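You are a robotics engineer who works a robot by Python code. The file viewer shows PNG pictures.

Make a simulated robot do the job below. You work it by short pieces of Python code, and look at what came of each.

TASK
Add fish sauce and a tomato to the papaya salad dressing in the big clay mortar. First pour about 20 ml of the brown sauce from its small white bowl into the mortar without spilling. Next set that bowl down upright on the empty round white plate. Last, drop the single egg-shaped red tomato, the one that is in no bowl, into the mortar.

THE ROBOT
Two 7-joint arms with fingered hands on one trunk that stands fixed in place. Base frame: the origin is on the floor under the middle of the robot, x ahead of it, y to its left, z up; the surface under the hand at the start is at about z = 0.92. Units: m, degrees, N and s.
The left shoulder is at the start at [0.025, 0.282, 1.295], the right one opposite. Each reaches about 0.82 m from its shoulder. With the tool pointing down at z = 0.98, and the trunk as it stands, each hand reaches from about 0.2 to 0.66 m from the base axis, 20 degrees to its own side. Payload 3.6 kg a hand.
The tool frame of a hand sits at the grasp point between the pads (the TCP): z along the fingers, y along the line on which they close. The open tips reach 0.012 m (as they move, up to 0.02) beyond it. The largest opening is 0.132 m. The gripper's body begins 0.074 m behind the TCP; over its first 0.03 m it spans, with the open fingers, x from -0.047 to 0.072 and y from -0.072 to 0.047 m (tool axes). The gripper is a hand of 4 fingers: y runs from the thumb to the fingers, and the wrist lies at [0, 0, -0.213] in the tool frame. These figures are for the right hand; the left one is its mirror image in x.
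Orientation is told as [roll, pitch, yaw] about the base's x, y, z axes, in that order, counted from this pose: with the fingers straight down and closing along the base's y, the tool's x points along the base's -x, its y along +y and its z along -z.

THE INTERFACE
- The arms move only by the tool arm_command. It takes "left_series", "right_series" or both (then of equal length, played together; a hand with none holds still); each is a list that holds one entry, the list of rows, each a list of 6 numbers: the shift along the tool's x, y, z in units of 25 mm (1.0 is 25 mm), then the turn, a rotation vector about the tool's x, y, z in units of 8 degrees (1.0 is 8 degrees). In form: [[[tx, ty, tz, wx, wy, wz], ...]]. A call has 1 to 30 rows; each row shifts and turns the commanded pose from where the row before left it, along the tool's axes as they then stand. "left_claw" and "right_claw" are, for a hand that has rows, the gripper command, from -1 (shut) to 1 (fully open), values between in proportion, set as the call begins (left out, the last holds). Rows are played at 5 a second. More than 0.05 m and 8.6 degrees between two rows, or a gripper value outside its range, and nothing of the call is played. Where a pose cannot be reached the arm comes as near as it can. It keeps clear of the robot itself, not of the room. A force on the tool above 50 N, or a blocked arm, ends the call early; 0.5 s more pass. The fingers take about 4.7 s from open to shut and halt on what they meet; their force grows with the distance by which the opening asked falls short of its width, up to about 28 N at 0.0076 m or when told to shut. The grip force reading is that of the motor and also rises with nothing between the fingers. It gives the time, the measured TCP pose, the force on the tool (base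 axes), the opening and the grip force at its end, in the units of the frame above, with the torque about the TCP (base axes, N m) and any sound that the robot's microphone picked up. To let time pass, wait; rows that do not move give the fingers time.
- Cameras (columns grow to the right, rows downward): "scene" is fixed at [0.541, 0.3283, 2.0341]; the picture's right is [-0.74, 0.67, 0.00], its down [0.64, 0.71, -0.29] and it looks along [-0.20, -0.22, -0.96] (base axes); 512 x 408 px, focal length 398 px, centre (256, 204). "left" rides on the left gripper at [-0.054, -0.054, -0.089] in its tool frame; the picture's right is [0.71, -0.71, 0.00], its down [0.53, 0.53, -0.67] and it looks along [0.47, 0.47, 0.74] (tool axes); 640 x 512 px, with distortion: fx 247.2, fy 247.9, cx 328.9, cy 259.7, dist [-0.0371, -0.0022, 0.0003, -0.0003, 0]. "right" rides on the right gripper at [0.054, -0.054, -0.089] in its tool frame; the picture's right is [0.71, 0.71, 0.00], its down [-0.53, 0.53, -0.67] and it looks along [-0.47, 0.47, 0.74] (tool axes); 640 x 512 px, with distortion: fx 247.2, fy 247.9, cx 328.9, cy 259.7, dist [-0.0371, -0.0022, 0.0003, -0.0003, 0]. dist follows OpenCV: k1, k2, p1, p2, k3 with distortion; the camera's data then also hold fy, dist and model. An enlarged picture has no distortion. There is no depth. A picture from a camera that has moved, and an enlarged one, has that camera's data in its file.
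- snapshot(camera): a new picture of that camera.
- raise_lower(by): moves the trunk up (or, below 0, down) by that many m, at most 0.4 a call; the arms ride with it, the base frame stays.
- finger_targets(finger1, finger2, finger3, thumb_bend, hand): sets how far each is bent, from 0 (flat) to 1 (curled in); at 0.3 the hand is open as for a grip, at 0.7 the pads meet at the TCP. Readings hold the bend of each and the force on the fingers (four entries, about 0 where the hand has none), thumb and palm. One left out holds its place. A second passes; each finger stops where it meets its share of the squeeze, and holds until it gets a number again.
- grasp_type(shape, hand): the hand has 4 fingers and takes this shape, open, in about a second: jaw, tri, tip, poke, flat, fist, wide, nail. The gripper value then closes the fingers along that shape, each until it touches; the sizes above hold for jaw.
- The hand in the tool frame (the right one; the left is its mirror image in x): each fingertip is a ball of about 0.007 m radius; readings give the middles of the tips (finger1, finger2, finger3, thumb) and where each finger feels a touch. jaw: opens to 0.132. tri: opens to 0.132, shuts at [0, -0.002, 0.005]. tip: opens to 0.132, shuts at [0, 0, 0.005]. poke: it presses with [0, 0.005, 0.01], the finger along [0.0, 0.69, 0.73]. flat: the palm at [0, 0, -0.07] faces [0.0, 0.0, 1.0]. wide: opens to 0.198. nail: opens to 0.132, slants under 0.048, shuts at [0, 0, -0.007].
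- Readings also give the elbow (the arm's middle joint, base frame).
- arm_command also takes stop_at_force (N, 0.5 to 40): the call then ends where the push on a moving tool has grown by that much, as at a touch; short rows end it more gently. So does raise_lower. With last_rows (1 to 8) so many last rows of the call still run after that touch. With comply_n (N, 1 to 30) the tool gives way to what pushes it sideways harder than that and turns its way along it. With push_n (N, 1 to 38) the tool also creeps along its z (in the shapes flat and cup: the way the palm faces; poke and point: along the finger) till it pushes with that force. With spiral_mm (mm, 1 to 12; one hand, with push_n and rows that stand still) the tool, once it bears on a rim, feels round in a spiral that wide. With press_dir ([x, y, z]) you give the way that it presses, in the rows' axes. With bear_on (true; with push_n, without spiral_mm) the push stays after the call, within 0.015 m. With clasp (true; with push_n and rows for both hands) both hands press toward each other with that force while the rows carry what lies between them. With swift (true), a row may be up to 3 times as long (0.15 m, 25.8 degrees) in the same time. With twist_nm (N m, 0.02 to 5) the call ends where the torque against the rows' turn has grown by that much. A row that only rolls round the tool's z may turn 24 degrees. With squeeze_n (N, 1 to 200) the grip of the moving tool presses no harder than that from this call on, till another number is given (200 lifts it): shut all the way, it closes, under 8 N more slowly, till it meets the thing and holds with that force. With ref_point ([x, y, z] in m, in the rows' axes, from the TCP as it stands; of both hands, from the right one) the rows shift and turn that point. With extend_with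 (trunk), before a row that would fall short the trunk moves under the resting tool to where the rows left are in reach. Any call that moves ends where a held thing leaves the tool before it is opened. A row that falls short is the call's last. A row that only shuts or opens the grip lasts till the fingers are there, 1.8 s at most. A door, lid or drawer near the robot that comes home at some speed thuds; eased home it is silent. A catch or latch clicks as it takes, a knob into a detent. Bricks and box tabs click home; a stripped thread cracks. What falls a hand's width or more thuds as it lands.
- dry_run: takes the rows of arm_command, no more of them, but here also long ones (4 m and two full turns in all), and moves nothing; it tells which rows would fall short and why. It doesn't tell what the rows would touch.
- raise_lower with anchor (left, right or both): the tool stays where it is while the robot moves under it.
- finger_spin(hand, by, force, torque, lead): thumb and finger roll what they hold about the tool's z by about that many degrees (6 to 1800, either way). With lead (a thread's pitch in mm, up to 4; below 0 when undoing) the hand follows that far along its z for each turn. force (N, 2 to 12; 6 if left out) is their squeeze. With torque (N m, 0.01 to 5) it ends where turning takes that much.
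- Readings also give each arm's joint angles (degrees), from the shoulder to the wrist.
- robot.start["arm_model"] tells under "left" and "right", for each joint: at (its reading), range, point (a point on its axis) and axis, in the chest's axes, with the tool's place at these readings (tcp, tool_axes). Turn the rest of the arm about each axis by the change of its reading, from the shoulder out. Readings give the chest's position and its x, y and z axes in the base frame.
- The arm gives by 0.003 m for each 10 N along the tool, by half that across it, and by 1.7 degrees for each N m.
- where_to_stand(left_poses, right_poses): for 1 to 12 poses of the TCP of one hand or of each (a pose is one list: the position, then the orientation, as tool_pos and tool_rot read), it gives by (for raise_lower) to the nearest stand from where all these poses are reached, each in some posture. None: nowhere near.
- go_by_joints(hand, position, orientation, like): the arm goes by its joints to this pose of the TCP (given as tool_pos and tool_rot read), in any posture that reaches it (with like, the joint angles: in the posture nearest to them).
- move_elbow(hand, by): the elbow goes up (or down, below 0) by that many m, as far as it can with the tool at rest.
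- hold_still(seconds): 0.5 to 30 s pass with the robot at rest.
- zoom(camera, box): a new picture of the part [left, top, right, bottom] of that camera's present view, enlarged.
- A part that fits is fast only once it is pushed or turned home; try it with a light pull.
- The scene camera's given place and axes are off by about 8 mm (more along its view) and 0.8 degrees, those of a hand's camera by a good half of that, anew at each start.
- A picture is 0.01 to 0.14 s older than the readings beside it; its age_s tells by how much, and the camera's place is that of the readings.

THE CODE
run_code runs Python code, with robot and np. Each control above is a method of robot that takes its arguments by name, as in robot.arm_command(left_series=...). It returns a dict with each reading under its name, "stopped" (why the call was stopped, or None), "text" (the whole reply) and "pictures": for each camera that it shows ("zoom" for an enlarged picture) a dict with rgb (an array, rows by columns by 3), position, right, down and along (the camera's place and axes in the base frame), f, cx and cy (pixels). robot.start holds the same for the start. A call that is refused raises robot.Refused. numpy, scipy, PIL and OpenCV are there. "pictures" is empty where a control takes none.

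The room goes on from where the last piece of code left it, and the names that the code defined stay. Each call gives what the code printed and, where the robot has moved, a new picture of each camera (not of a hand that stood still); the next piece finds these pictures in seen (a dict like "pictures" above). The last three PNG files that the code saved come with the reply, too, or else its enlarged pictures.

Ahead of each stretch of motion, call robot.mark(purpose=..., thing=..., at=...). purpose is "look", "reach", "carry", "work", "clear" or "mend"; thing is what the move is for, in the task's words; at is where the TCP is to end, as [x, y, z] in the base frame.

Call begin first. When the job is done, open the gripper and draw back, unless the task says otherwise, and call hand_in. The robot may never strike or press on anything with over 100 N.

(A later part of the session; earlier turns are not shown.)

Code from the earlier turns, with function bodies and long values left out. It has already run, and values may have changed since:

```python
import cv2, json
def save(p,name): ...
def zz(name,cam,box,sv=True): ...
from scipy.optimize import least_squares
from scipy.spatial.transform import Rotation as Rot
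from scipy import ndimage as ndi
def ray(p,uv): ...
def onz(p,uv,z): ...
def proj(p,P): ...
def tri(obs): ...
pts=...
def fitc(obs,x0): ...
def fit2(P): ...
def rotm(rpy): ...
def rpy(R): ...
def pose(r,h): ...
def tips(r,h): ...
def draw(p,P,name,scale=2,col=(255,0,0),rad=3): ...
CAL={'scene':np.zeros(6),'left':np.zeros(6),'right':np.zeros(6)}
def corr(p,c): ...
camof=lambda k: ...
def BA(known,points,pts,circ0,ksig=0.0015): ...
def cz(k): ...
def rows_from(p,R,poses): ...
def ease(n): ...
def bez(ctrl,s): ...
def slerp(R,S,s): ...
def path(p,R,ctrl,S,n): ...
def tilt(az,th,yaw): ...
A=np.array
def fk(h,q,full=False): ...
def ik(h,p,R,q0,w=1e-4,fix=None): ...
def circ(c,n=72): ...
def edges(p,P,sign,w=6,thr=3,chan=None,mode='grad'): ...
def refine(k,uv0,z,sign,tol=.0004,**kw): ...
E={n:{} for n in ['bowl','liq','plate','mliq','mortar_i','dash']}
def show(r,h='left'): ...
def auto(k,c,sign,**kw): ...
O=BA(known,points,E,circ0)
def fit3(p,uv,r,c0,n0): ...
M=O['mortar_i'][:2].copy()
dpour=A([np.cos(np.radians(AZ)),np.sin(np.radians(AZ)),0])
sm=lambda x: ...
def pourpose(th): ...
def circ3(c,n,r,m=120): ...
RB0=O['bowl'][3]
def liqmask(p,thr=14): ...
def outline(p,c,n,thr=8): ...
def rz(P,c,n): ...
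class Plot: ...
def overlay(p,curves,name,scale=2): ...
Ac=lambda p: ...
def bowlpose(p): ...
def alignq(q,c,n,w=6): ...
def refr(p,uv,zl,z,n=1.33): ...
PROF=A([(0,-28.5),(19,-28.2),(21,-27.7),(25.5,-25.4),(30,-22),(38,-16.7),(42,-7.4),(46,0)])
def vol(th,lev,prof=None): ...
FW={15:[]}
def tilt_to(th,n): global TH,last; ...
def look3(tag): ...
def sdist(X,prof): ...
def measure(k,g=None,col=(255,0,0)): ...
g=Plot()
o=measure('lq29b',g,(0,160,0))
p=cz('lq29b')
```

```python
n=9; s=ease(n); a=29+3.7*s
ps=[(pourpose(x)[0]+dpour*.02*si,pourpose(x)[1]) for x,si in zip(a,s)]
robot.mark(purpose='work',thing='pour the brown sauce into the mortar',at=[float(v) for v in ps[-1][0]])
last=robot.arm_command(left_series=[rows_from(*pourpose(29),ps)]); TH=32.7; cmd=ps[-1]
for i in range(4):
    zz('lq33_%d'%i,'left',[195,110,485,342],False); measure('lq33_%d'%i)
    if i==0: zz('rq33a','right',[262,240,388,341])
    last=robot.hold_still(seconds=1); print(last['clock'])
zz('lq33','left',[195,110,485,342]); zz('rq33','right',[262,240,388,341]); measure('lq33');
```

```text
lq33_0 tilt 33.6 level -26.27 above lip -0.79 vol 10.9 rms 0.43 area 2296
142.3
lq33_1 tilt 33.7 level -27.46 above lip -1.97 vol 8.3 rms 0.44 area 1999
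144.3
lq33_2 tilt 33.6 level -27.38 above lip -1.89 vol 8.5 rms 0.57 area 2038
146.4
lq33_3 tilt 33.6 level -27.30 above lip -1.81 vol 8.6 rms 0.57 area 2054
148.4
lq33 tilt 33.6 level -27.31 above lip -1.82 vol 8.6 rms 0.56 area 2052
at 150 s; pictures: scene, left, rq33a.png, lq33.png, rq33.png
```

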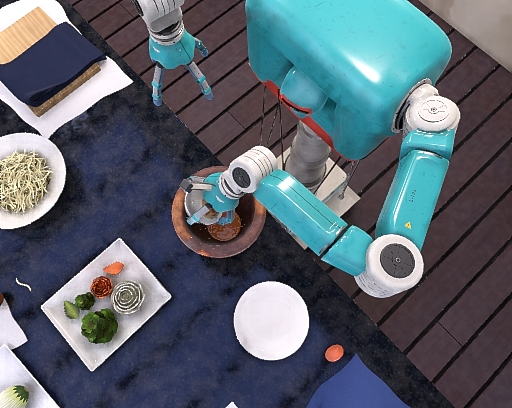

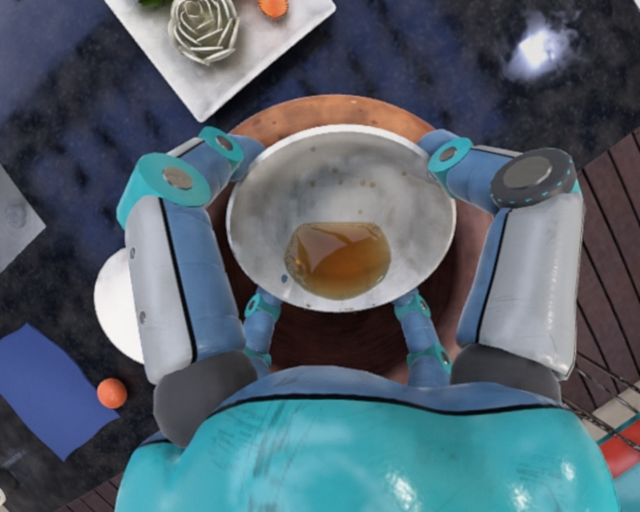

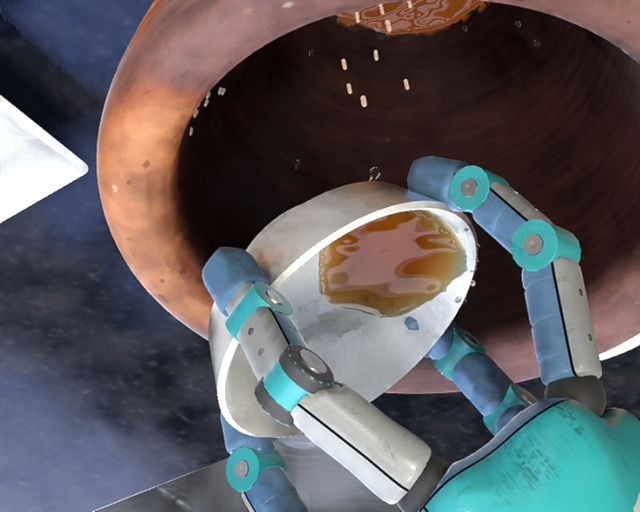

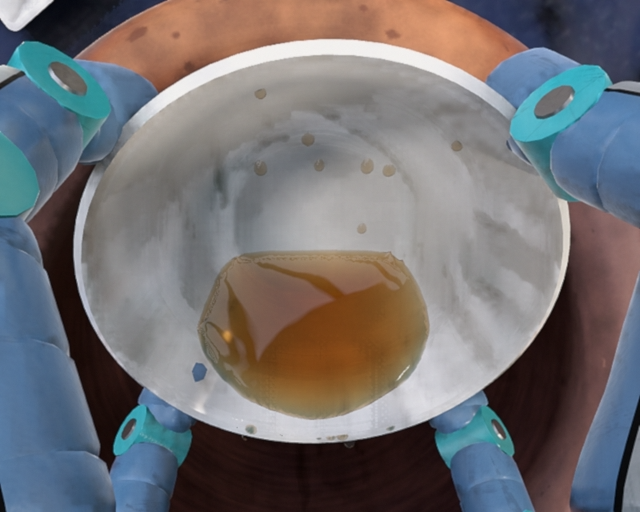

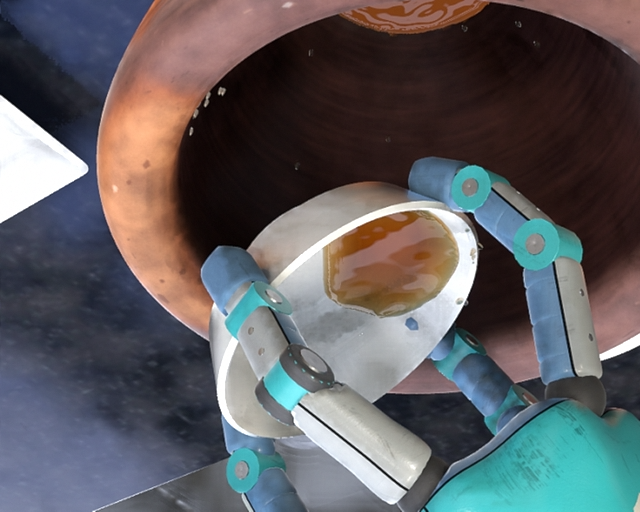

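```python
last=robot.hold_still(seconds=30); print(last['left_mean force'])
# orientation that holds the bowl level
pl,Rl=pose(last,'left'); cN,nN=bowlpose(cz('lq33')); print(Rl.T@(cN-pl),Rl.T@nN)
nt=A([0.001,0.018,-1]); nt/=np.linalg.norm(nt)
def level(yaw):
    R=rotm([0,0,yaw]); v=R@nt; ax=np.cross(v,[0,0,1]); return Rot.from_rotvec(ax).as_matrix()@R
tgt=A([.456,.072,1.185])
ps=path(*cmd,[tgt],level(10),9)
robot.mark(purpose='work',thing='pour the brown sauce into the mortar',at=list(tgt))
last=robot.arm_command(left_series=[rows_from(*cmd,ps)]); cmd=ps[-1]; show(last)
zz('lq0','left',[195,110,485,342]); zz('rq0','right',[262,240,388,341]); measure('lq0');
```

```text
[0.0, 0.02, -1.02]
[ 0.0019  0.002  -0.0072] [-0.0001  0.025  -0.9996]
None {'clock': 187.5, 'left_tool_pos': [0.4545, 0.0734, 1.1861], 'left_tool_rot': [0.9, -0.1, 10.0], 'left_ft_force': [-0.1, 0.2, -0.8], 'left_moment': [0.01, 0.01, -0.02], 'left_finger_gap': 0.0829, 'left_finger_force': 12.1, 'left_shape': 'jaw', 'left_bend': [0.45, 0.47, 0.45, 0.44], 'left_finger forces': [10.5, 8.9, 10.2, 0.0, 13.5, 0.1], 'left_fingertips': [[-0.0481, 0.0002, 0.0049], [0.0007, 0.0459, 0.0052], [0.0481, -0.0001, 0.0053], [-0.0002, -0.0506, 0.0053]], 'left_touch': [[-0.0435, -0.0016, 0.0042], [-0.0001, 0.0424, 0.0045], [0.0429, -0.0015, 0.003], [0.0003, -0.0477, -0.007]], 'left_joint angles': [96.2, 36.3, -72.2, 89.0, -79.3, 94.2, -7.1], 'left_elbow': [0.3456, 0.3346, 1.3756], "left joints allow a turn about the tool's z of": [160.0, -180.0], 'chest position': [0.0009, -0.0001, 1.2928]}
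lq0 tilt 1.0 level -25.20 above lip -24.40 vol 5.1 rms 0.67 area 2026
at 189 s; pictures: scene, left, lq0.png, rq0.png
```

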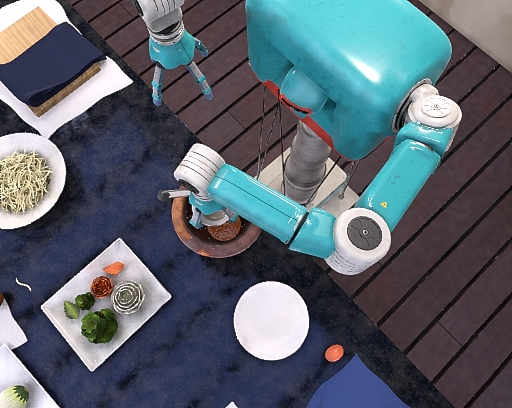

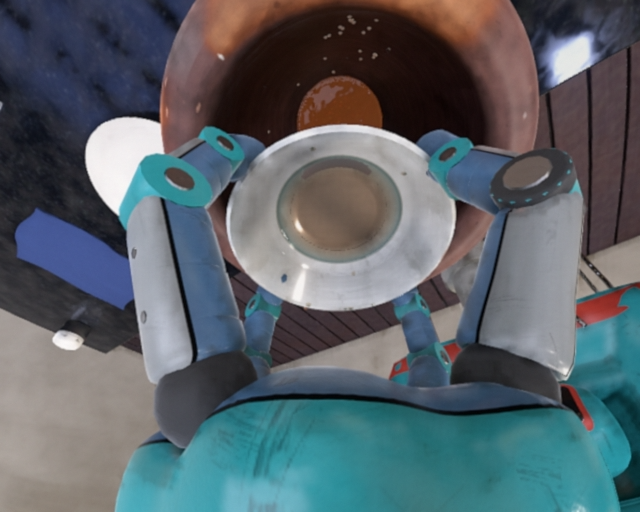

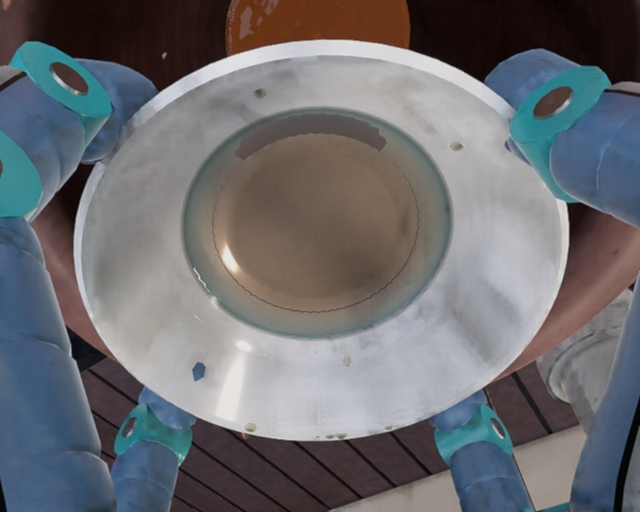

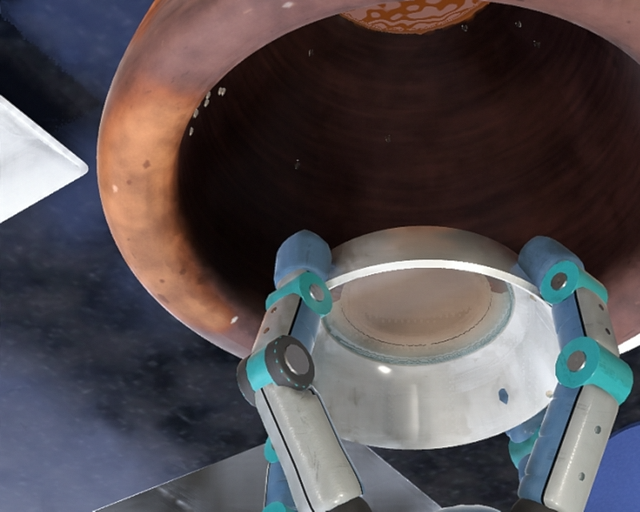

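```python
p=cz('lq0'); c,nn=bowlpose(p)
uv=edges(p,circ3(c,nn,RB0),-1,thr=10,w=5); c,nn,e=fit3(p,uv,RB0,c,nn); print(c,nn,e)
uvl=refine('lq0',[(180,222),(455,217),(322,105),(312,339)],c[2]-.022,1,w=5)
for z in np.arange(-.025,-.019,.001):
    f=fit2(onz(p,uvl,c[2]+z)); print(round(z,4),(f[:2]-(c+nn*z/nn[2])[:2])*1e3,f[2]*1e3,'left',round(vol(0,z*1e3),1),'poured',round(vol(0,-16.5)-vol(0,z*1e3),1))
# same method on the pictures from before
for k in('lb2','lb3','lb5'):
    pp=cz(k); uv=auto(k,O['bowl'],-1,w=10,thr=5); c_,n_,e=fit3(pp,uv,RB0,O['bowl'][:3],[0,0,1]); uvl_=auto(k,O['liq'],1,w=10)
    zs=np.arange(-.022,-.012,.0001); F=A([fit2(onz(pp,uvl_,c_[2]+z)) for z in zs]); i=np.argmin(np.linalg.norm(F[:,:2]-(c_+np.outer(zs,n_))[:,:2],axis=1)); print(k,zs[i],F[i,2])
qa=alignq(cz('rq0'),c,nn,10)
for z in np.arange(-.025,-.019,.001): print(round(z,4),rz(onz(qa,[(328,328),(365,356),(420,366),(480,351),(515,312)],c[2]+z),c,nn)[:,0])
```

```text
[0.4533 0.0742 1.1902] [-0.0035  0.0056  1.    ] 0.09002942467824587
lq0 63 72 [0.4528 0.0742 0.0314 0.0001]
-0.025 [-2.3029  1.1219] 32.27821436518957 left 5.5 poured 27.7
-0.024 [-1.7343  0.7919] 31.981191837055785 left 7.7 poured 25.4
-0.023 [-1.1657  0.462 ] 31.684169308927082 left 10.2 poured 23.0
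-0.022 [-0.5971  0.132 ] 31.38714678079041 left 12.9 poured 20.2
-0.021 [-0.0284 -0.198 ] 31.090124252655226 left 15.9 poured 17.3
-0.02 [ 0.5402 -0.528 ] 30.793101724526753 left 19.1 poured 14.0
-0.019 [ 1.1088 -0.858 ] 30.49607919639357 left 22.7 poured 10.4
lb2 72 72 [0.3782 0.26   0.048  0.0001]
lb2 64 72 [0.3781 0.26   0.0377 0.0002]
lb2 -0.016400000000000033 0.03759584476115009
lb3 69 69 [0.3781 0.2605 0.0482 0.0001]
lb3 52 72 [0.378  0.2604 0.0378 0.0001]
lb3 -0.016300000000000033 0.03753562415012189
lb5 47 53 [0.3771 0.2595 0.0483 0.0002]
lb5 45 72 [0.3765 0.2597 0.0377 0.0001]
lb5 -0.016300000000000033 0.03748849393315767
align 0.3545946633505617 61
-0.025 [32.3369 35.0125 37.1715 36.7324 33.6681]
-0.024 [31.7108 33.8117 35.7691 35.5512 33.1675]
-0.023 [31.1275 32.6247 34.3667 34.3847 32.7112]
-0.022 [30.5896 31.4531 32.9643 33.2345 32.3011]
-0.021 [30.0994 30.2986 31.5619 32.1023 31.9389]
-0.02 [29.6594 29.1633 30.1595 30.99   31.6263]
-0.019 [29.2718 28.0494 28.7571 29.8999 31.3648]
at 189 s; pictures: none, as the robot has not moved
```

```python
zz('lq0b','left',[260,145,420,273]); zz('sq0','scene',[183,191,265,257]); zz('lpool','left',[270,10,420,130])
pp=cz('lq0b'); c_,n_=pp['position']+Ac(pp)@(Ac(p).T@(c-p['position'])),Ac(pp)@(Ac(p).T@nn)
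uvl2=auto('lq0b',[c_[0],c_[1],c_[2]-.0212,.0311],1,w=10,thr=2)
zs=np.arange(-.026,-.016,.0001); F=A([fit2(onz(pp,uvl2,c_[2]+z)) for z in zs]); i=np.argmin(np.linalg.norm(F[:,:2]-(c_+np.outer(zs,n_))[:,:2],axis=1)); print(zs[i],F[i,2]); z1_=zs[i]
uvd=refine('lq0',[(212,222),(419,215),(312,312),(240,158)],c[2]-.025,1,mode='ridge',thr=1.5,w=5)
for nI in (1,1.2,1.33,1.45):
    for k,uv_,cc,n_,zl_ in (('lq0',uvd,c,nn,z1_),('lb2',E['dash']['lb2'],A([.3781,.2602,.9535]),A([-.0044,.0057,1]),-.0164)):
        zs=np.arange(-.036,-.021,.0001); F=A([fit2(refr(cz(k),uv_,cc[2]+zl_,cc[2]+z,nI)) for z in zs]); i=np.argmin(np.linalg.norm(F[:,:2]-(cc+np.outer(zs,n_))[:,:2],axis=1)); print(nI,k,round(zs[i],4),F[i,2:])
```

```text
lq0b 59 71 [0.4531 0.0741 0.0313 0.0001]
-0.02090000000000003 0.03125990698190278
lq0 67 67 [0.4535 0.074  0.0244 0.0001]
1 lq0 -0.0251 [0.0244 0.0001]
1 lb2 -0.0228 [0.0257 0.0001]
1.2 lq0 -0.0264 [0.0244 0.0001]
1.2 lb2 -0.0247 [0.0256 0.0001]
1.33 lq0 -0.0271 [0.0243 0.0001]
1.33 lb2 -0.0258 [0.0256 0.0001]
1.45 lq0 -0.0278 [0.0243 0.0001]
1.45 lb2 -0.0269 [0.0256 0.0001]
at 195 s; pictures: lq0b.png, sq0.png, lpool.png
```

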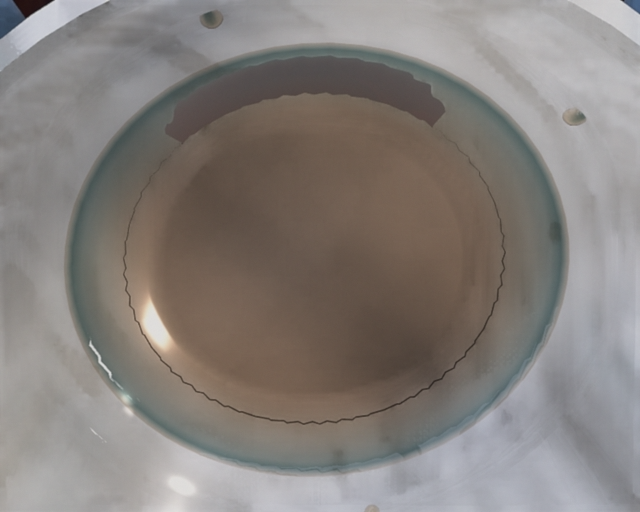

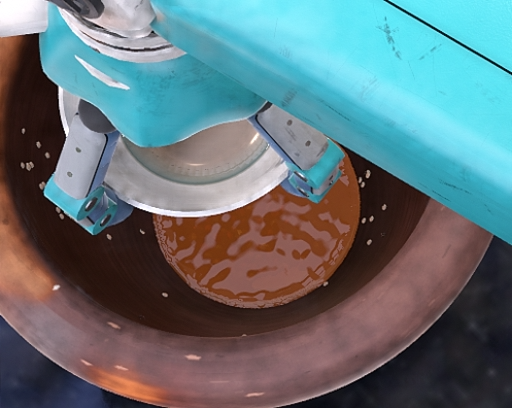

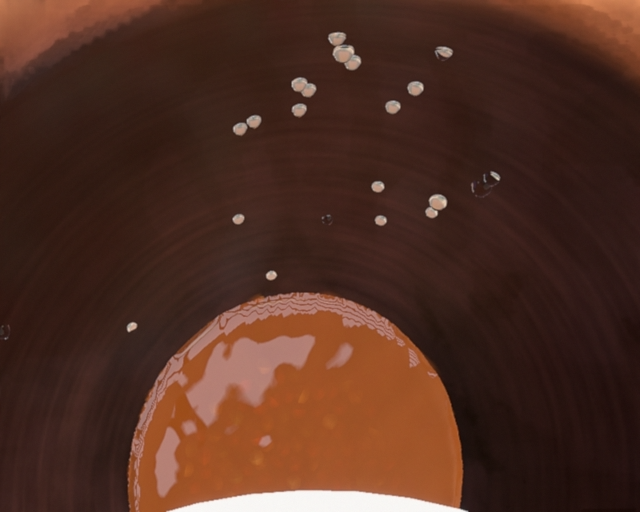

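```python
pe,Re=pourpose(35.1); pe=pe+dpour*.02
n=15; t=np.arange(1,n+1)/n; s=1-(1-t)**3*(1+3*t); s=.9*s+.1*t
ps=[(cmd[0]+(pe-cmd[0])*si,slerp(cmd[1],Re,si)) for si in s]
robot.mark(purpose='work',thing='pour the brown sauce into the mortar',at=[float(v) for v in pe])
last=robot.arm_command(left_series=[rows_from(*cmd,ps)]); cmd=ps[-1]
for i in range(3):
    zz('lq36_%d'%i,'left',[195,110,485,342],False); measure('lq36_%d'%i)
    if i==0: zz('rq36a','right',[262,240,388,341])
    last=robot.hold_still(seconds=1); print(last['clock'])
zz('lq36','left',[195,110,485,342]); zz('rq36','right',[262,240,388,341]); measure('lq36');
```

```text
lq36_0 tilt 36.2 level -27.98 above lip -0.81 vol 8.3 rms 0.53 area 1973
202.4
lq36_1 tilt 36.2 level -28.25 above lip -1.09 vol 7.7 rms 0.49 area 1907
204.4
lq36_2 tilt 36.2 level -28.30 above lip -1.13 vol 7.6 rms 0.48 area 1894
206.5
lq36 tilt 36.2 level -28.30 above lip -1.14 vol 7.6 rms 0.49 area 1893
at 208 s; pictures: scene, left, rq36a.png, lq36.png, rq36.png
```

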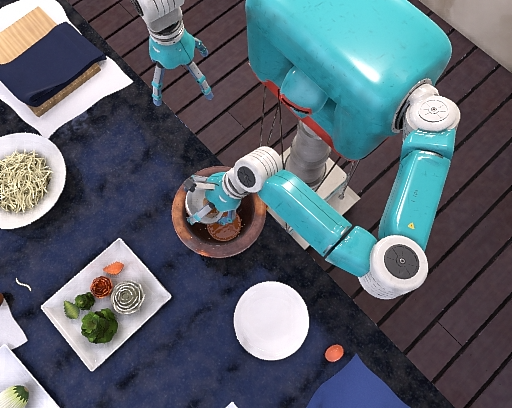

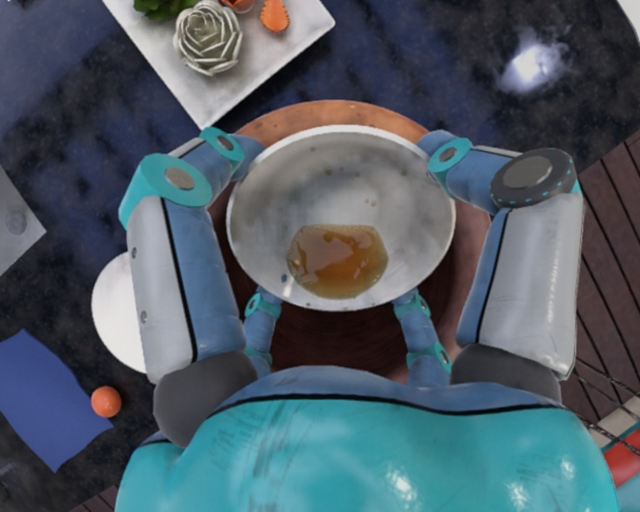

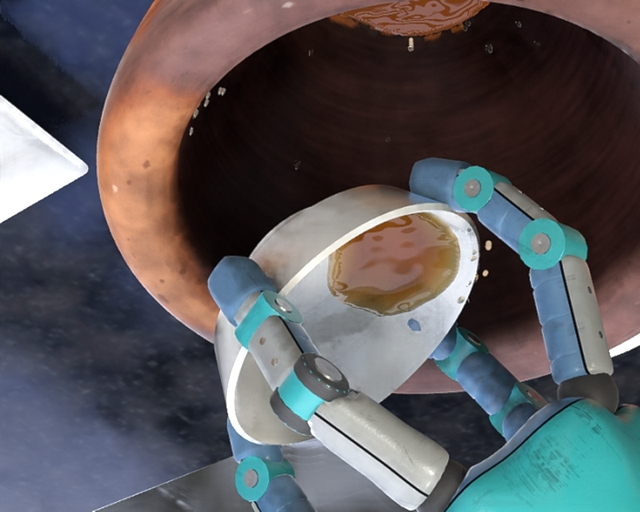

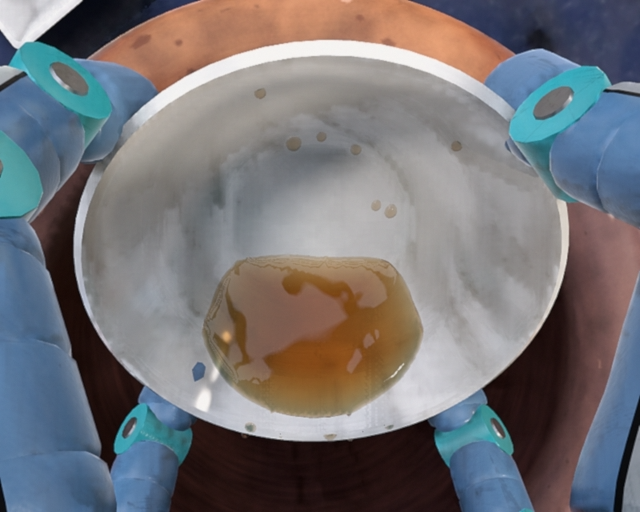

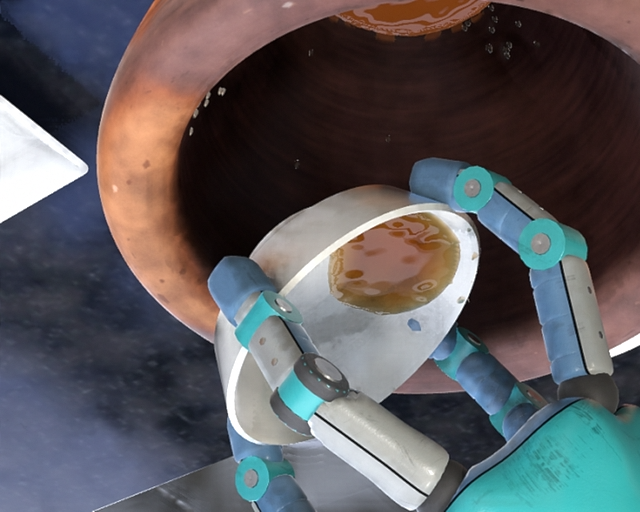

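```python
pe,Re=pourpose(36.4); pe=pe+dpour*.02
ps=path(*cmd,[pe],Re,4)
robot.mark(purpose='work',thing='pour the brown sauce into the mortar',at=[float(v) for v in pe])
last=robot.arm_command(left_series=[rows_from(*cmd,ps)]); cmd=ps[-1]
last=robot.hold_still(seconds=2)
zz('lq37a','left',[195,110,485,342],False); measure('lq37a')
last=robot.hold_still(seconds=1)
zz('lq37','left',[195,110,485,342]); zz('rq37','right',[262,240,388,341]); measure('lq37');
```

```text
lq37a tilt 37.3 level -28.85 above lip -0.95 vol 7.0 rms 0.56 area 1833
lq37 tilt 37.3 level -28.87 above lip -0.98 vol 7.0 rms 0.56 area 1823
at 214 s; pictures: scene, lq37.png, rq37.png
```

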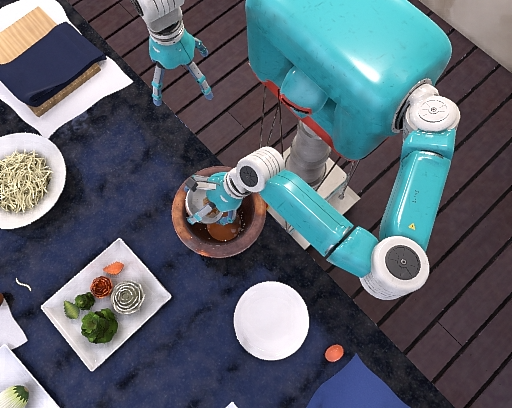

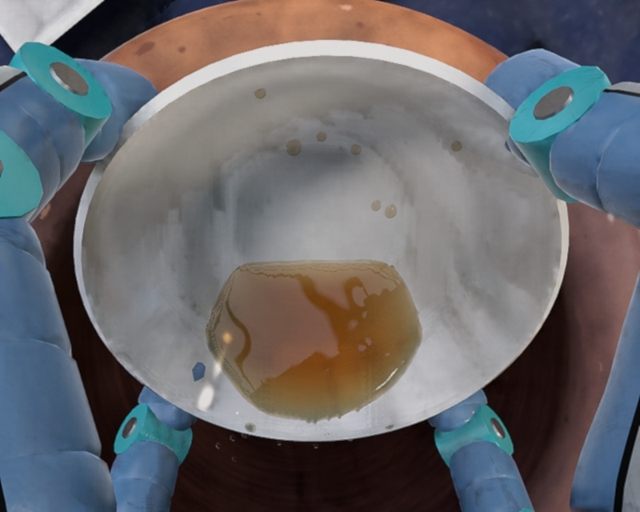

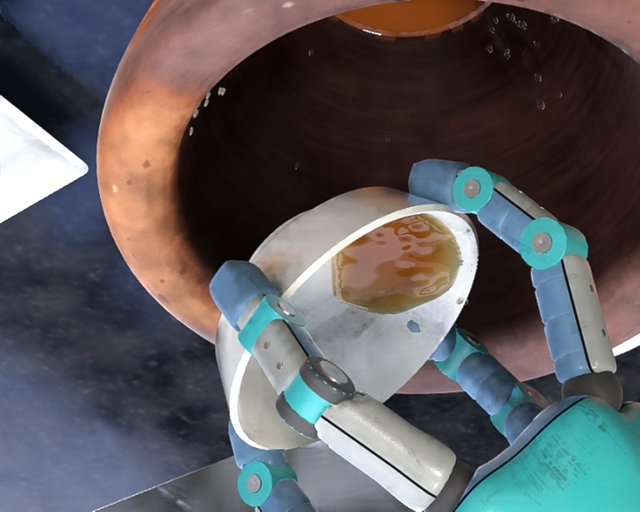

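```python
def clear(ps,bowl=True):
    out=[]
    for p,R in ps:
        a=np.linspace(0,2*np.pi,24)
        B=A([[x*r,y*r,z] for x,y in((1,0),(0,1),(-1,0),(0,-1)) for r,z in((.058,.012),(.082,-.025),(.06,-.08))]+[[-.075,-.075,-.075]])
        if bowl: B=np.r_[B,np.c_[.033*np.cos(a),.033*np.sin(a),np.full(24,.033)],np.c_[.05*np.cos(a),.05*np.sin(a),np.full(24,-.004)]]
        B=B@R.T+p; rr=np.linalg.norm(B[:,:2]-M,axis=1); out.append(np.min(np.hypot(rr-.1,B[:,2]-1.116))-.016)
    return A(out)
PC=O['plate'][:2]
n=28; t=np.arange(1,n+1)/n
s1=sm(t/.33); s2=sm((t-.22)/.78)
a0=A([.458,.072,1.19]); end=A([PC[0]+.001,PC[1]-.002,.972])
P2=bez([a0,[.49,.26,1.215],[end[0],end[1],1.2],[end[0],end[1],1.1],end],s2)
ps=[(P2[i]+(cmd[0]-a0)*(1-s1[i]),slerp(cmd[1],level(10-15*s2[i]),s1[i])) for i in range(n)]
L=rows_from(*cmd,ps); d=robot.dry_run(left_series=[L])['text']; cl=clear(ps); print(d,np.abs(L).max(0),cl)
if 'every row is in reach' in d and cl.min()>.015:
    robot.mark(purpose='carry',thing='small white bowl, to the empty round white plate',at=[float(PC[0]),float(PC[1]),.956])
    last=robot.arm_command(left_series=[L]); cmd=ps[-1]; show(last)
    zz('spool1','scene',[183,191,265,257]); zz('lq1','left',[195,110,485,342])
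```

```text
every row is in reach
left fingertips at the last pose, as now bent (base frame): [[0.565, 0.336, 0.967], [0.521, 0.385, 0.967], [0.469, 0.344, 0.966], [0.513, 0.29, 0.966]] [0.3586 1.1098 1.106  0.5404 0.5214 0.1285] [0.0395 0.0411 0.0426 0.0441 0.0456 0.0475 0.0497 0.0493 0.0439 0.0366 0.0323 0.0329 0.0338 0.0335 0.0401 0.0564 0.0663 0.0774 0.075  0.0745 0.0787
 0.0871 0.0983 0.1037 0.1083 0.113  0.1164 0.1177]
None {'clock': 220.0, 'left_tool_pos': [0.517, 0.3399, 0.9713], 'left_tool_rot': [0.9, -0.4, -4.7], 'left_ft_force': [0.1, 0.2, -0.9], 'left_moment': [0.0, -0.02, 0.0], 'left_finger_gap': 0.0829, 'left_finger_force': 12.0, 'left_shape': 'jaw', 'left_bend': [0.45, 0.47, 0.45, 0.44], 'left_finger forces': [10.3, 9.0, 10.1, 0.1, 13.3, 0.0], 'left_fingertips': [[-0.0481, 0.0002, 0.0049], [0.0007, 0.0459, 0.0052], [0.0481, -0.0001, 0.0053], [-0.0002, -0.0506, 0.0053]], 'left_touch': [[-0.0438, -0.0012, 0.0048], [-0.0001, 0.0419, 0.0034], [0.044, -0.0011, 0.0038], [0.0003, -0.049, -0.0066]], 'left_joint angles': [67.4, 57.9, -78.4, 81.6, -93.8, 73.4, -57.2], 'left_elbow': [0.2787, 0.4788, 1.2695], "left joints allow a turn about the tool's z of": [110.0, -230.0], 'chest position': [0.0008, -0.0002, 1.2932]}
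at 220 s; pictures: scene, left, spool1.png, lq1.png
```

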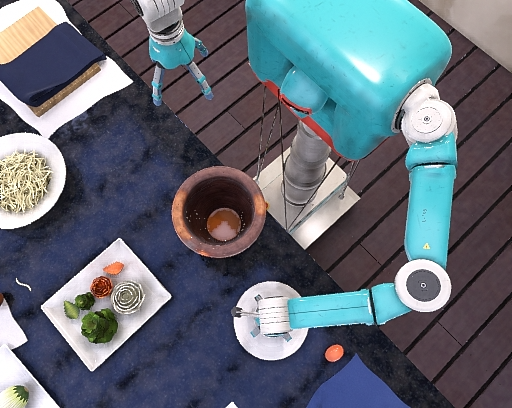

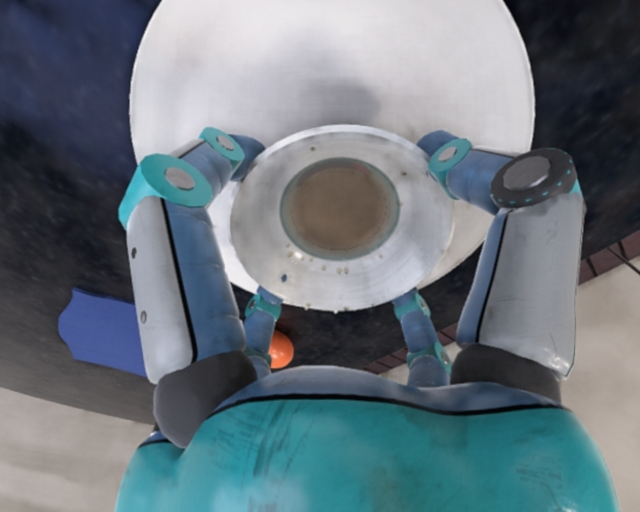

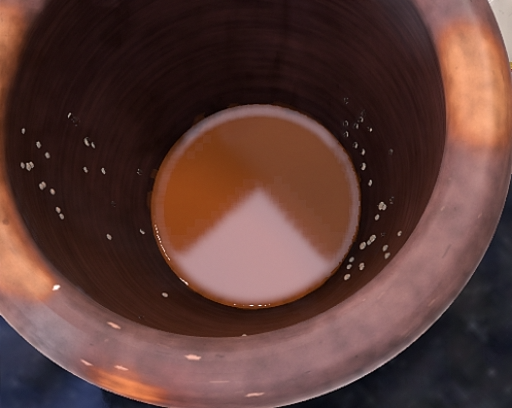

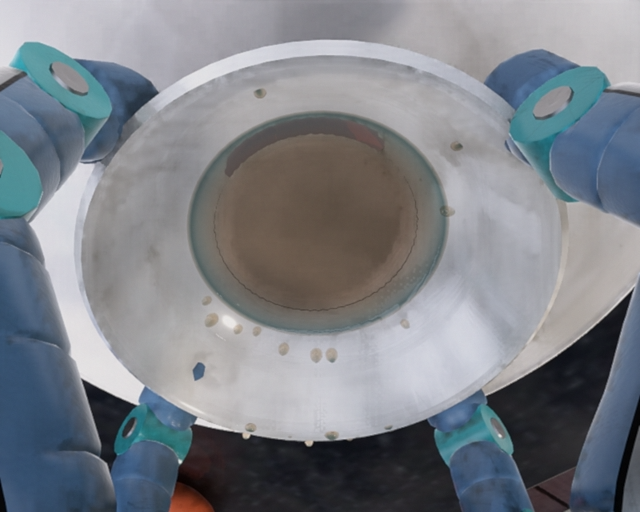

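```python
p0_=cz('lq0'); pp=cz('lq1'); c_,n_=pp['position']+Ac(pp)@(Ac(p0_).T@(c-p0_['position'])),Ac(pp)@(Ac(p0_).T@nn); print(c_,n_)
u_=refine('lq1',[(187,222),(449,217),(322,110),(312,333)],c_[2]-.022,1,w=5)
zs=np.arange(-.026,-.016,.0001); F=A([fit2(onz(pp,u_,c_[2]+z)) for z in zs]); i=np.argmin(np.linalg.norm(F[:,:2]-(c_+np.outer(zs,n_))[:,:2],axis=1)); print(zs[i],F[i,2])
r1=F[i,2]*1e3; print('poured',np.pi*(-zs[i]*1e3-16.35)/3*(37.6**2+37.6*r1+r1**2)/1e3)
z0=O['mliq'][2]
ua=refine('spool0',pts['mliq']['spool0'],z0,-1,chan=[1,0,0],w=4); ub=refine('spool1',[(150,207),(360,205),(257,104),(256,309)],z0,-1,chan=[1,0,0],w=4)
f0=fit2(onz(cz('spool0'),ua,z0)); zs=np.arange(0,.008,.0001); F=A([fit2(onz(cz('spool1'),ub,z0+z)) for z in zs]); i=np.argmin(np.linalg.norm(F[:,:2]-f0[:2],axis=1)); print(zs[i],F[i],f0,'ml',np.pi*((F[i,2]+f0[2])/2)**2*zs[i]*1e6)
```

```text
[0.5161 0.34   0.978 ] [-0.0067  0.0039  1.    ]
lq1 66 72 [0.5158 0.3397 0.03   0.0001]
-0.021800000000000024 0.02997140204002495
poured 19.62697928851473
spool0 68 72 [0.4461 0.0711 0.0439 0.0001]
spool1 68 72 [0.4458 0.0705 0.0461 0.0001]
0.0026000000000000003 [0.4461 0.0711 0.046  0.0001] [0.4461 0.0711 0.0439 0.0001] ml 16.522835844149494
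at 220 s; pictures: none, as the robot has not moved
```

```python
robot.mark(purpose='carry',thing='small white bowl, onto the empty round white plate',at=[float(PC[0]),float(PC[1]),.955])
dz=np.cumsum([.004,.004,.003]+[.0015]*10)
ps=[(cmd[0]-[0,0,z],cmd[1]) for z in dz]
last=robot.arm_command(left_series=[rows_from(*cmd,ps)],stop_at_force=2); print(last['text'][:1100])
```

```text
clock: 222.4
left_tool_pos: [0.5171, 0.3395, 0.955]
left_tool_rot: [0.9, -0.4, -4.7]
left_ft_force: [-0.1, -0.2, -1.7]
left_moment: [0.02, -0.01, -0.01]
left_finger_gap: 0.0827
left_finger_force: 12.0
left_shape: jaw
left_bend: [0.45, 0.47, 0.45, 0.44]
left_finger forces: [11.1, 8.9, 10.8, 0.1, 13.6, 0.1]
left_fingertips: [[-0.0481, 0.0002, 0.0049], [0.0007, 0.0459, 0.0052], [0.0481, -0.0001, 0.0053], [-0.0002, -0.0506, 0.0053]]
left_touch: [[-0.0441, -0.0012, 0.0024], [-0.0001, 0.0424, 0.004], [0.0441, -0.0006, 0.0027], [0.0004, -0.0482, -0.0061]]
left_joint angles: [66.0, 56.7, -78.9, 80.2, -94.8, 71.8, -57.5]
left_elbow: [0.2776, 0.4776, 1.2618]
right_tool_pos: [0.3414, -0.1408, 1.3336]
right_tool_rot: [0.0, -0.2, 10.2]
right_ft_force: [0.2, 0.3, -0.2]
right_moment: [-0.01, 0.02, -0.01]
right_finger_gap: 0.1322
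right_finger_force: 0.0
right_shape: jaw
right_bend: [0.3, 0.3, 0.3, 0.3]
right_finger forces: [0.0, 0.1, 0.0, 0.0, 0.0, 0.1]
right_fingertips: [[0.0715, 0.0008, 0.0049], [0.0, 0.0716, 0.005], [-0.0718, 0.0004, 0.0051], [-0.0001, -0.0729, 0.0048]]
right_joint angles: [108.9
at 222 s; pictures: scene, left
```

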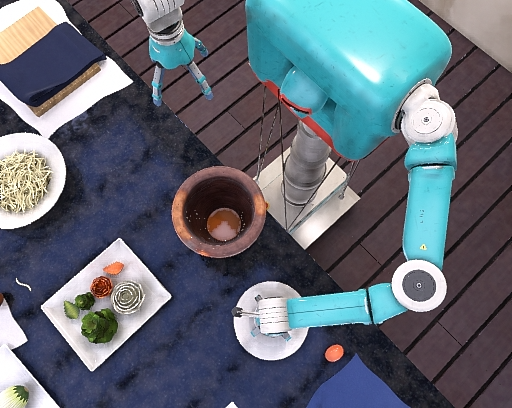

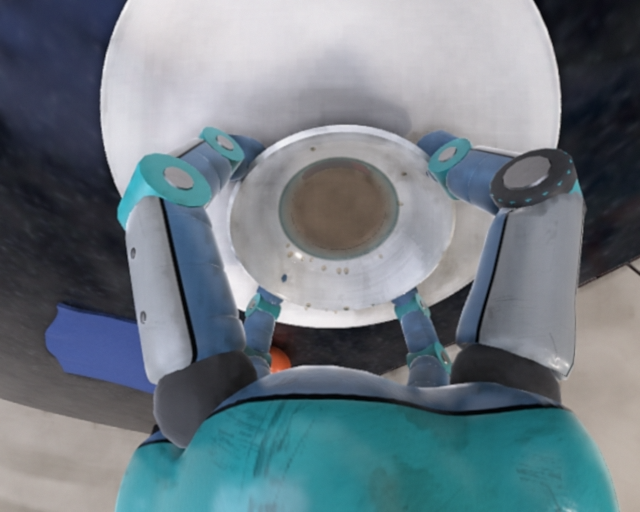

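```python
print(last['stopped']); print(last['text'][1100:])
last=robot.hold_still(seconds=1); print(last['left_mean force'],last['left_tool_pos'])
```

```text
stopped in row 9 (left hand): the force on the tool changed by as much as was asked; the commanded pose now lies on the row's line, as far along as the tool got
, 55.6, -61.7, 108.2, 122.6, -103.7, -17.1]
right_elbow: [0.2853, -0.4101, 1.4636]
left joints allow a turn about the tool's z of: [110.0, -230.0]
trunk travel left (down, up): [-0.57, 0.105]
chest position: [0.0008, -0.0001, 1.2931]
chest axes: [[1.0, 0.0, -0.0037], [0.0, 1.0, 0.0], [0.0037, 0.0, 1.0]]
stopped in row 9 (left hand): the force on the tool changed by as much as was asked; the commanded pose now lies on the row's line, as far along as the tool got
[-0.12, 0.1, -0.8] [0.5173, 0.3395, 0.9552]
at 223 s; pictures: scene
```

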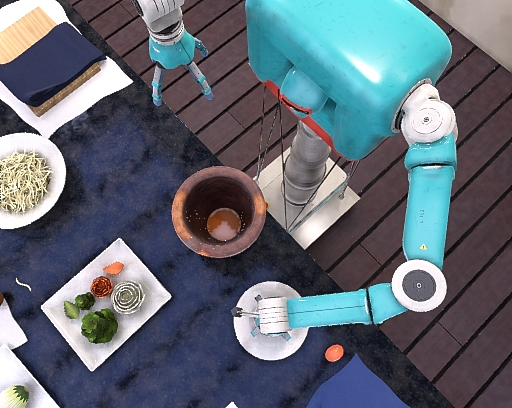

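```python
def tomfit(k,z):
    p=cz(k); im=np.asarray(p['rgb']).astype(float); m=ndi.binary_fill_holes((im[...,0]-im[...,2]>55)&(im[...,0]-im[...,1]>45)); lb,kk=ndi.label(m); m=lb==(1+np.argmax(ndi.sum(m,lb,range(1,kk+1))))
    o=cv2.findContours(m.astype(np.uint8),cv2.RETR_EXTERNAL,cv2.CHAIN_APPROX_NONE)[0][0][::5,0,:].astype(float); return o
def ellfit(keys):
    obs=[(cz(k),tomfit(k,.938)) for k in keys]
    def res(x):
        Rz=Rot.from_euler('z',x[5]).as_matrix(); S=np.diag(1/A([x[3],x[4],x[4]]))@Rz.T; r=[]
        for p,o in obs:
            d=ray(p,o)@S.T; d/=np.linalg.norm(d,axis=1,keepdims=True); r+=list(np.linalg.norm(np.cross(S@(p['position']-x[:3]),d),axis=1)-1)
        return A(r)
    s=least_squares(res,[.452,.51,.938,.025,.019,-.2]); print(s.x,np.degrees(s.x[5]),np.std(s.fun)); return s.x
T=ellfit(['st','rt','lt','lt1'])
pl,Rl=pose(last,'left'); p1=pl-[0,0,.0006]
TY=float(np.degrees(T[5]))
above=A([T[0],T[1],1.01])
ps=[(p1,Rl)]*8+path(p1,Rl,[p1+[0,0,.07],p1+[0,0,.11],above+[0,0,.05],above],rotm([0,0,TY]),13)
L=rows_from(pl,Rl,ps); d=robot.dry_run(left_series=[L])['text']; print(d,A([q[0] for q in ps[7:]]))
if 'every row is in reach' in d:
    robot.mark(purpose='clear',thing='small white bowl',at=[float(v) for v in p1])
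    last=robot.arm_command(left_series=[L[:8]],left_claw=.85); show(last)
    if last['left_finger_gap']>.115 and not last['stopped']:
        robot.mark(purpose='reach',thing='egg-shaped red tomato',at=[float(T[0]),float(T[1]),.938])
        last=robot.arm_command(left_series=[L[8:]]); cmd=ps[-1]; show(last)
```

```text
[ 0.4515  0.5096  0.9386  0.0251  0.0175 -0.1915] -10.973317569319097 0.02653358512827791
every row is in reach
left fingertips at the last pose, as now bent (base frame): [[0.498, 0.501, 1.004], [0.46, 0.555, 1.004], [0.404, 0.519, 1.004], [0.442, 0.461, 1.004]] [[0.5173 0.3395 0.9546]
 [0.5173 0.3395 0.9628]
 [0.5172 0.3399 0.9769]
 [0.5163 0.3421 0.9955]
 [0.5131 0.3502 1.0161]
 [0.5065 0.3674 1.0329]
 [0.4975 0.3905 1.0426]
 [0.4878 0.4156 1.0467]
 [0.4782 0.4405 1.0467]
 [0.4692 0.4637 1.0434]
 [0.4614 0.4839 1.0372]
 [0.4554 0.4993 1.0284]
 [0.4521 0.5078 1.0179]
 [0.4515 0.5096 1.01  ]]
None {'clock': 226.4, 'left_tool_pos': [0.5162, 0.339, 0.9523], 'left_tool_rot': [0.9, -0.4, -4.7], 'left_ft_force': [0.4, -0.2, -0.6], 'left_mean force': [-0.33, -0.01, -0.01], 'left_moment': [0.03, 0.01, 0.02], 'left_finger_gap': 0.1225, 'left_finger_force': 0.0, 'left_shape': 'jaw', 'left_bend': [0.33, 0.33, 0.33, 0.33], 'left_finger forces': [0.1, 0.1, 0.0, 0.0, 0.1, 0.1], 'left_fingertips': [[-0.067, 0.0004, 0.0048], [0.0001, 0.0683, 0.0058], [0.0678, 0.0002, 0.0051], [-0.0003, -0.0681, 0.0048]], 'left_joint angles': [66.0, 56.4, -78.9, 79.9, -94.8, 71.7, -57.6], 'left_elbow': [0.2774, 0.4782, 1.2591], "left joints allow a turn about the tool's z of": [110.0, -230.0], 'chest position': [0.0008, -0.0002, 1.2932]}
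None {'clock': 229.4, 'left_tool_pos': [0.4513, 0.5102, 1.0083], 'left_tool_rot': [0.0, 0.3, -10.9], 'left_ft_force': [0.4, 0.3, -0.3], 'left_moment': [0.0, 0.05, 0.03], 'left_finger_gap': 0.1225, 'left_finger_force': 0.0, 'left_shape': 'jaw', 'left_bend': [0.33, 0.33, 0.33, 0.33], 'left_finger forces': [0.0, 0.0, 0.1, 0.1, 0.0, 0.0], 'left_fingertips': [[-0.067, 0.0004, 0.0048], [0.0001, 0.0683, 0.0058], [0.0678, 0.0002, 0.0051], [-0.0003, -0.0681, 0.0048]], 'left_joint angles': [59.5, 81.6, -74.1, 85.7, -85.3, 71.8, -84.7], 'left_elbow': [0.1798, 0.5568, 1.3125], "left joints allow a turn about the tool's z of": [80.0, -250.0], 'chest position': [0.0007, -0.0001, 1.2932]}
at 229 s; pictures: scene, left
```

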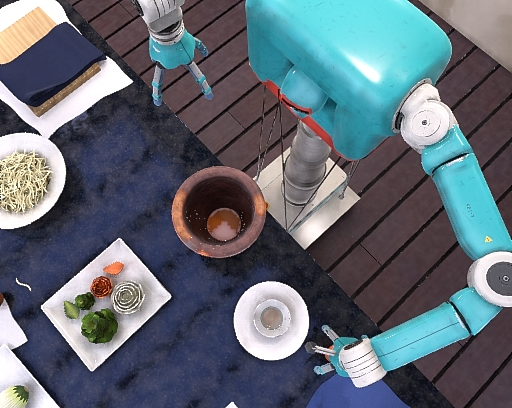

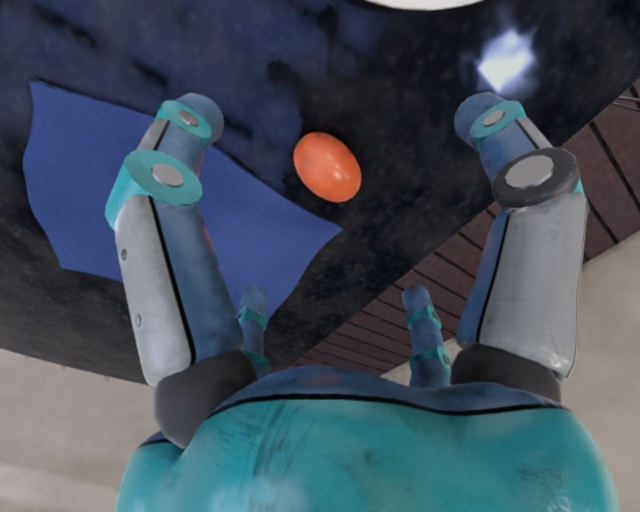

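```python
zz('lt2','left',[255,110,400,226]); zz('splate2','scene',[215,275,329,366])
T=ellfit(['st','rt','lt','lt1','lt2','lt2'])
p=cz('lt2'); o=tomfit('lt2',.938); d=ray(p,o).mean(0); 
for z in(.934,.936,.938,.94): print(z,p['position']+d*(z-p['position'][2])/d[2])
print('napkin edge',onz(corr(seen['left'],CAL['left']),[(343,229),(290,200),(240,165)],.922))
```

```text
[ 0.4528  0.512   0.9354  0.0255  0.0179 -0.1839] -10.533954775339874 0.049152354811359704
0.934 [0.4543 0.5125 0.934 ]
0.936 [0.4547 0.5118 0.936 ]
0.938 [0.4552 0.5112 0.938 ]
0.94 [0.4557 0.5105 0.94  ]
napkin edge [[0.4102 0.5535 0.922 ]
 [0.4617 0.5542 0.922 ]
 [0.5049 0.5493 0.922 ]]
at 229 s; pictures: lt2.png, splate2.png
```

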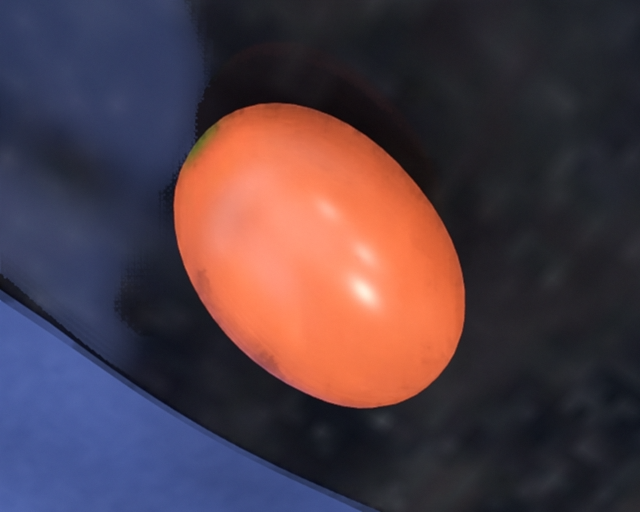

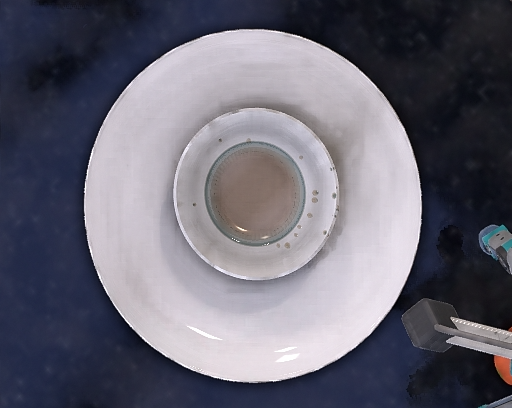

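```python
pl,Rl=pose(last,'left'); GT=A([.4542,.5117,.9382])
ps=path(pl,Rl,[[GT[0],GT[1],.98],GT],rotm([0,0,-10.5]),9)
robot.mark(purpose='reach',thing='egg-shaped red tomato',at=list(GT))
last=robot.arm_command(left_series=[rows_from(pl,Rl,ps)],left_claw=.14,squeeze_n=8); cmd=ps[-1]; show(last)
zz('lt3','left',[225,130,445,306]); p=cz('lt3'); o=tomfit('lt3',.938); print(onz(p,o.mean(0),.9355))
```

```text
None {'clock': 231.6, 'left_tool_pos': [0.4539, 0.5118, 0.9389], 'left_tool_rot': [0.0, 0.3, -10.9], 'left_ft_force': [-0.2, -0.9, -0.9], 'left_moment': [-0.03, -0.02, 0.01], 'left_finger_gap': 0.0756, 'left_finger_force': 0.0, 'left_shape': 'jaw', 'left_bend': [0.47, 0.47, 0.48, 0.47], 'left_finger forces': [0.0, 0.1, 0.1, 0.1, 0.0, 0.0], 'left_fingertips': [[-0.0444, -0.0003, 0.0046], [0.0, 0.0438, 0.0067], [0.0435, 0.0002, 0.0051], [0.0, -0.0463, 0.0058]], 'left_joint angles': [54.0, 75.2, -75.7, 79.4, -88.1, 65.0, -86.0], 'left_elbow': [0.1972, 0.5529, 1.2795], "left joints allow a turn about the tool's z of": [80.0, -250.0], 'chest position': [0.0007, -0.0002, 1.2932]}
[[0.4562 0.5116 0.9355]]
at 232 s; pictures: scene, left, lt3.png
```

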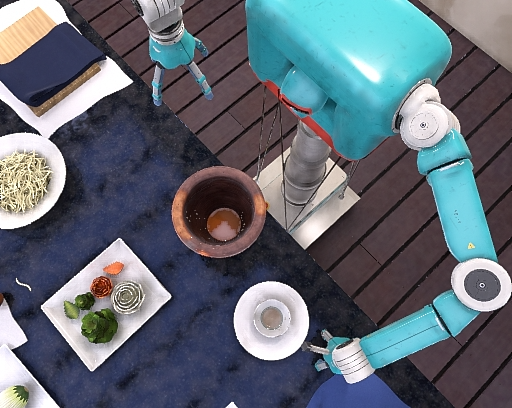

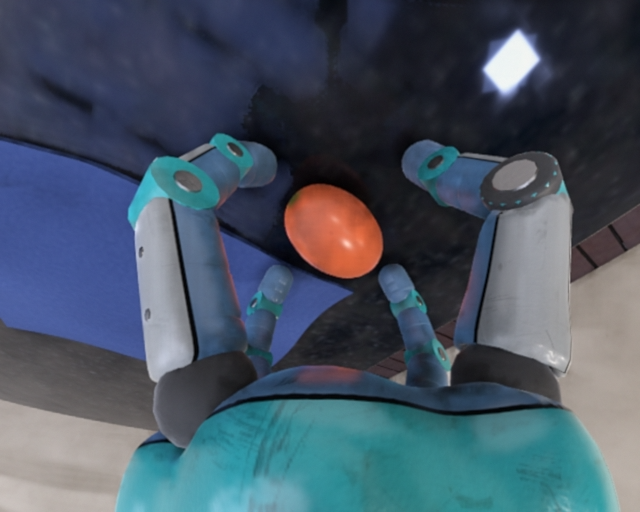

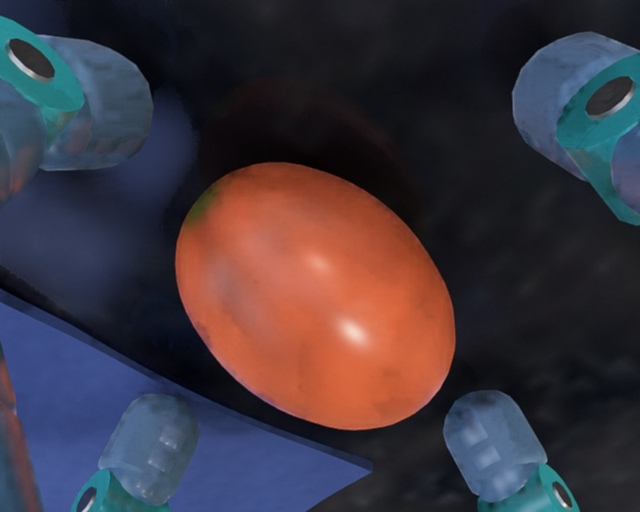

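```python
pl,Rl=pose(last,'left'); g2=A([.455,.5117,.9375])
robot.mark(purpose='reach',thing='egg-shaped red tomato',at=list(g2))
last=robot.arm_command(left_series=[rows_from(pl,Rl,[(g2,Rl)]*13)],left_claw=-1,squeeze_n=6); show(last)
zz('lt4','left',[225,130,445,306]);
```

```text
None {'clock': 234.3, 'left_tool_pos': [0.4553, 0.5117, 0.9374], 'left_tool_rot': [0.0, 0.3, -10.9], 'left_ft_force': [0.1, 0.1, -0.1], 'left_mean force': [0.1, 0.01, 0.03], 'left_moment': [-0.01, 0.0, 0.0], 'left_finger_gap': 0.035, 'left_finger_force': 5.6, 'left_shape': 'jaw', 'left_bend': [0.57, 0.62, 0.57, 0.61], 'left_finger forces': [5.0, 4.1, 4.9, 0.0, 4.7, 0.0], 'left_fingertips': [[-0.0293, -0.0002, 0.005], [-0.0008, 0.0213, 0.0052], [0.0287, 0.0004, 0.0043], [0.0002, -0.0205, 0.005]], 'left_touch': [[-0.0235, 0.0002, 0.004], [0.0006, 0.0166, 0.003], [0.0229, -0.0004, 0.0043], [-0.0007, -0.0178, 0.0034]], 'left_joint angles': [54.0, 74.9, -75.7, 78.9, -88.1, 64.9, -86.2], 'left_elbow': [0.1961, 0.5489, 1.2741], "left joints allow a turn about the tool's z of": [80.0, -260.0], 'chest position': [0.0007, -0.0001, 1.2932]}
at 234 s; pictures: scene, left, lt4.png
```

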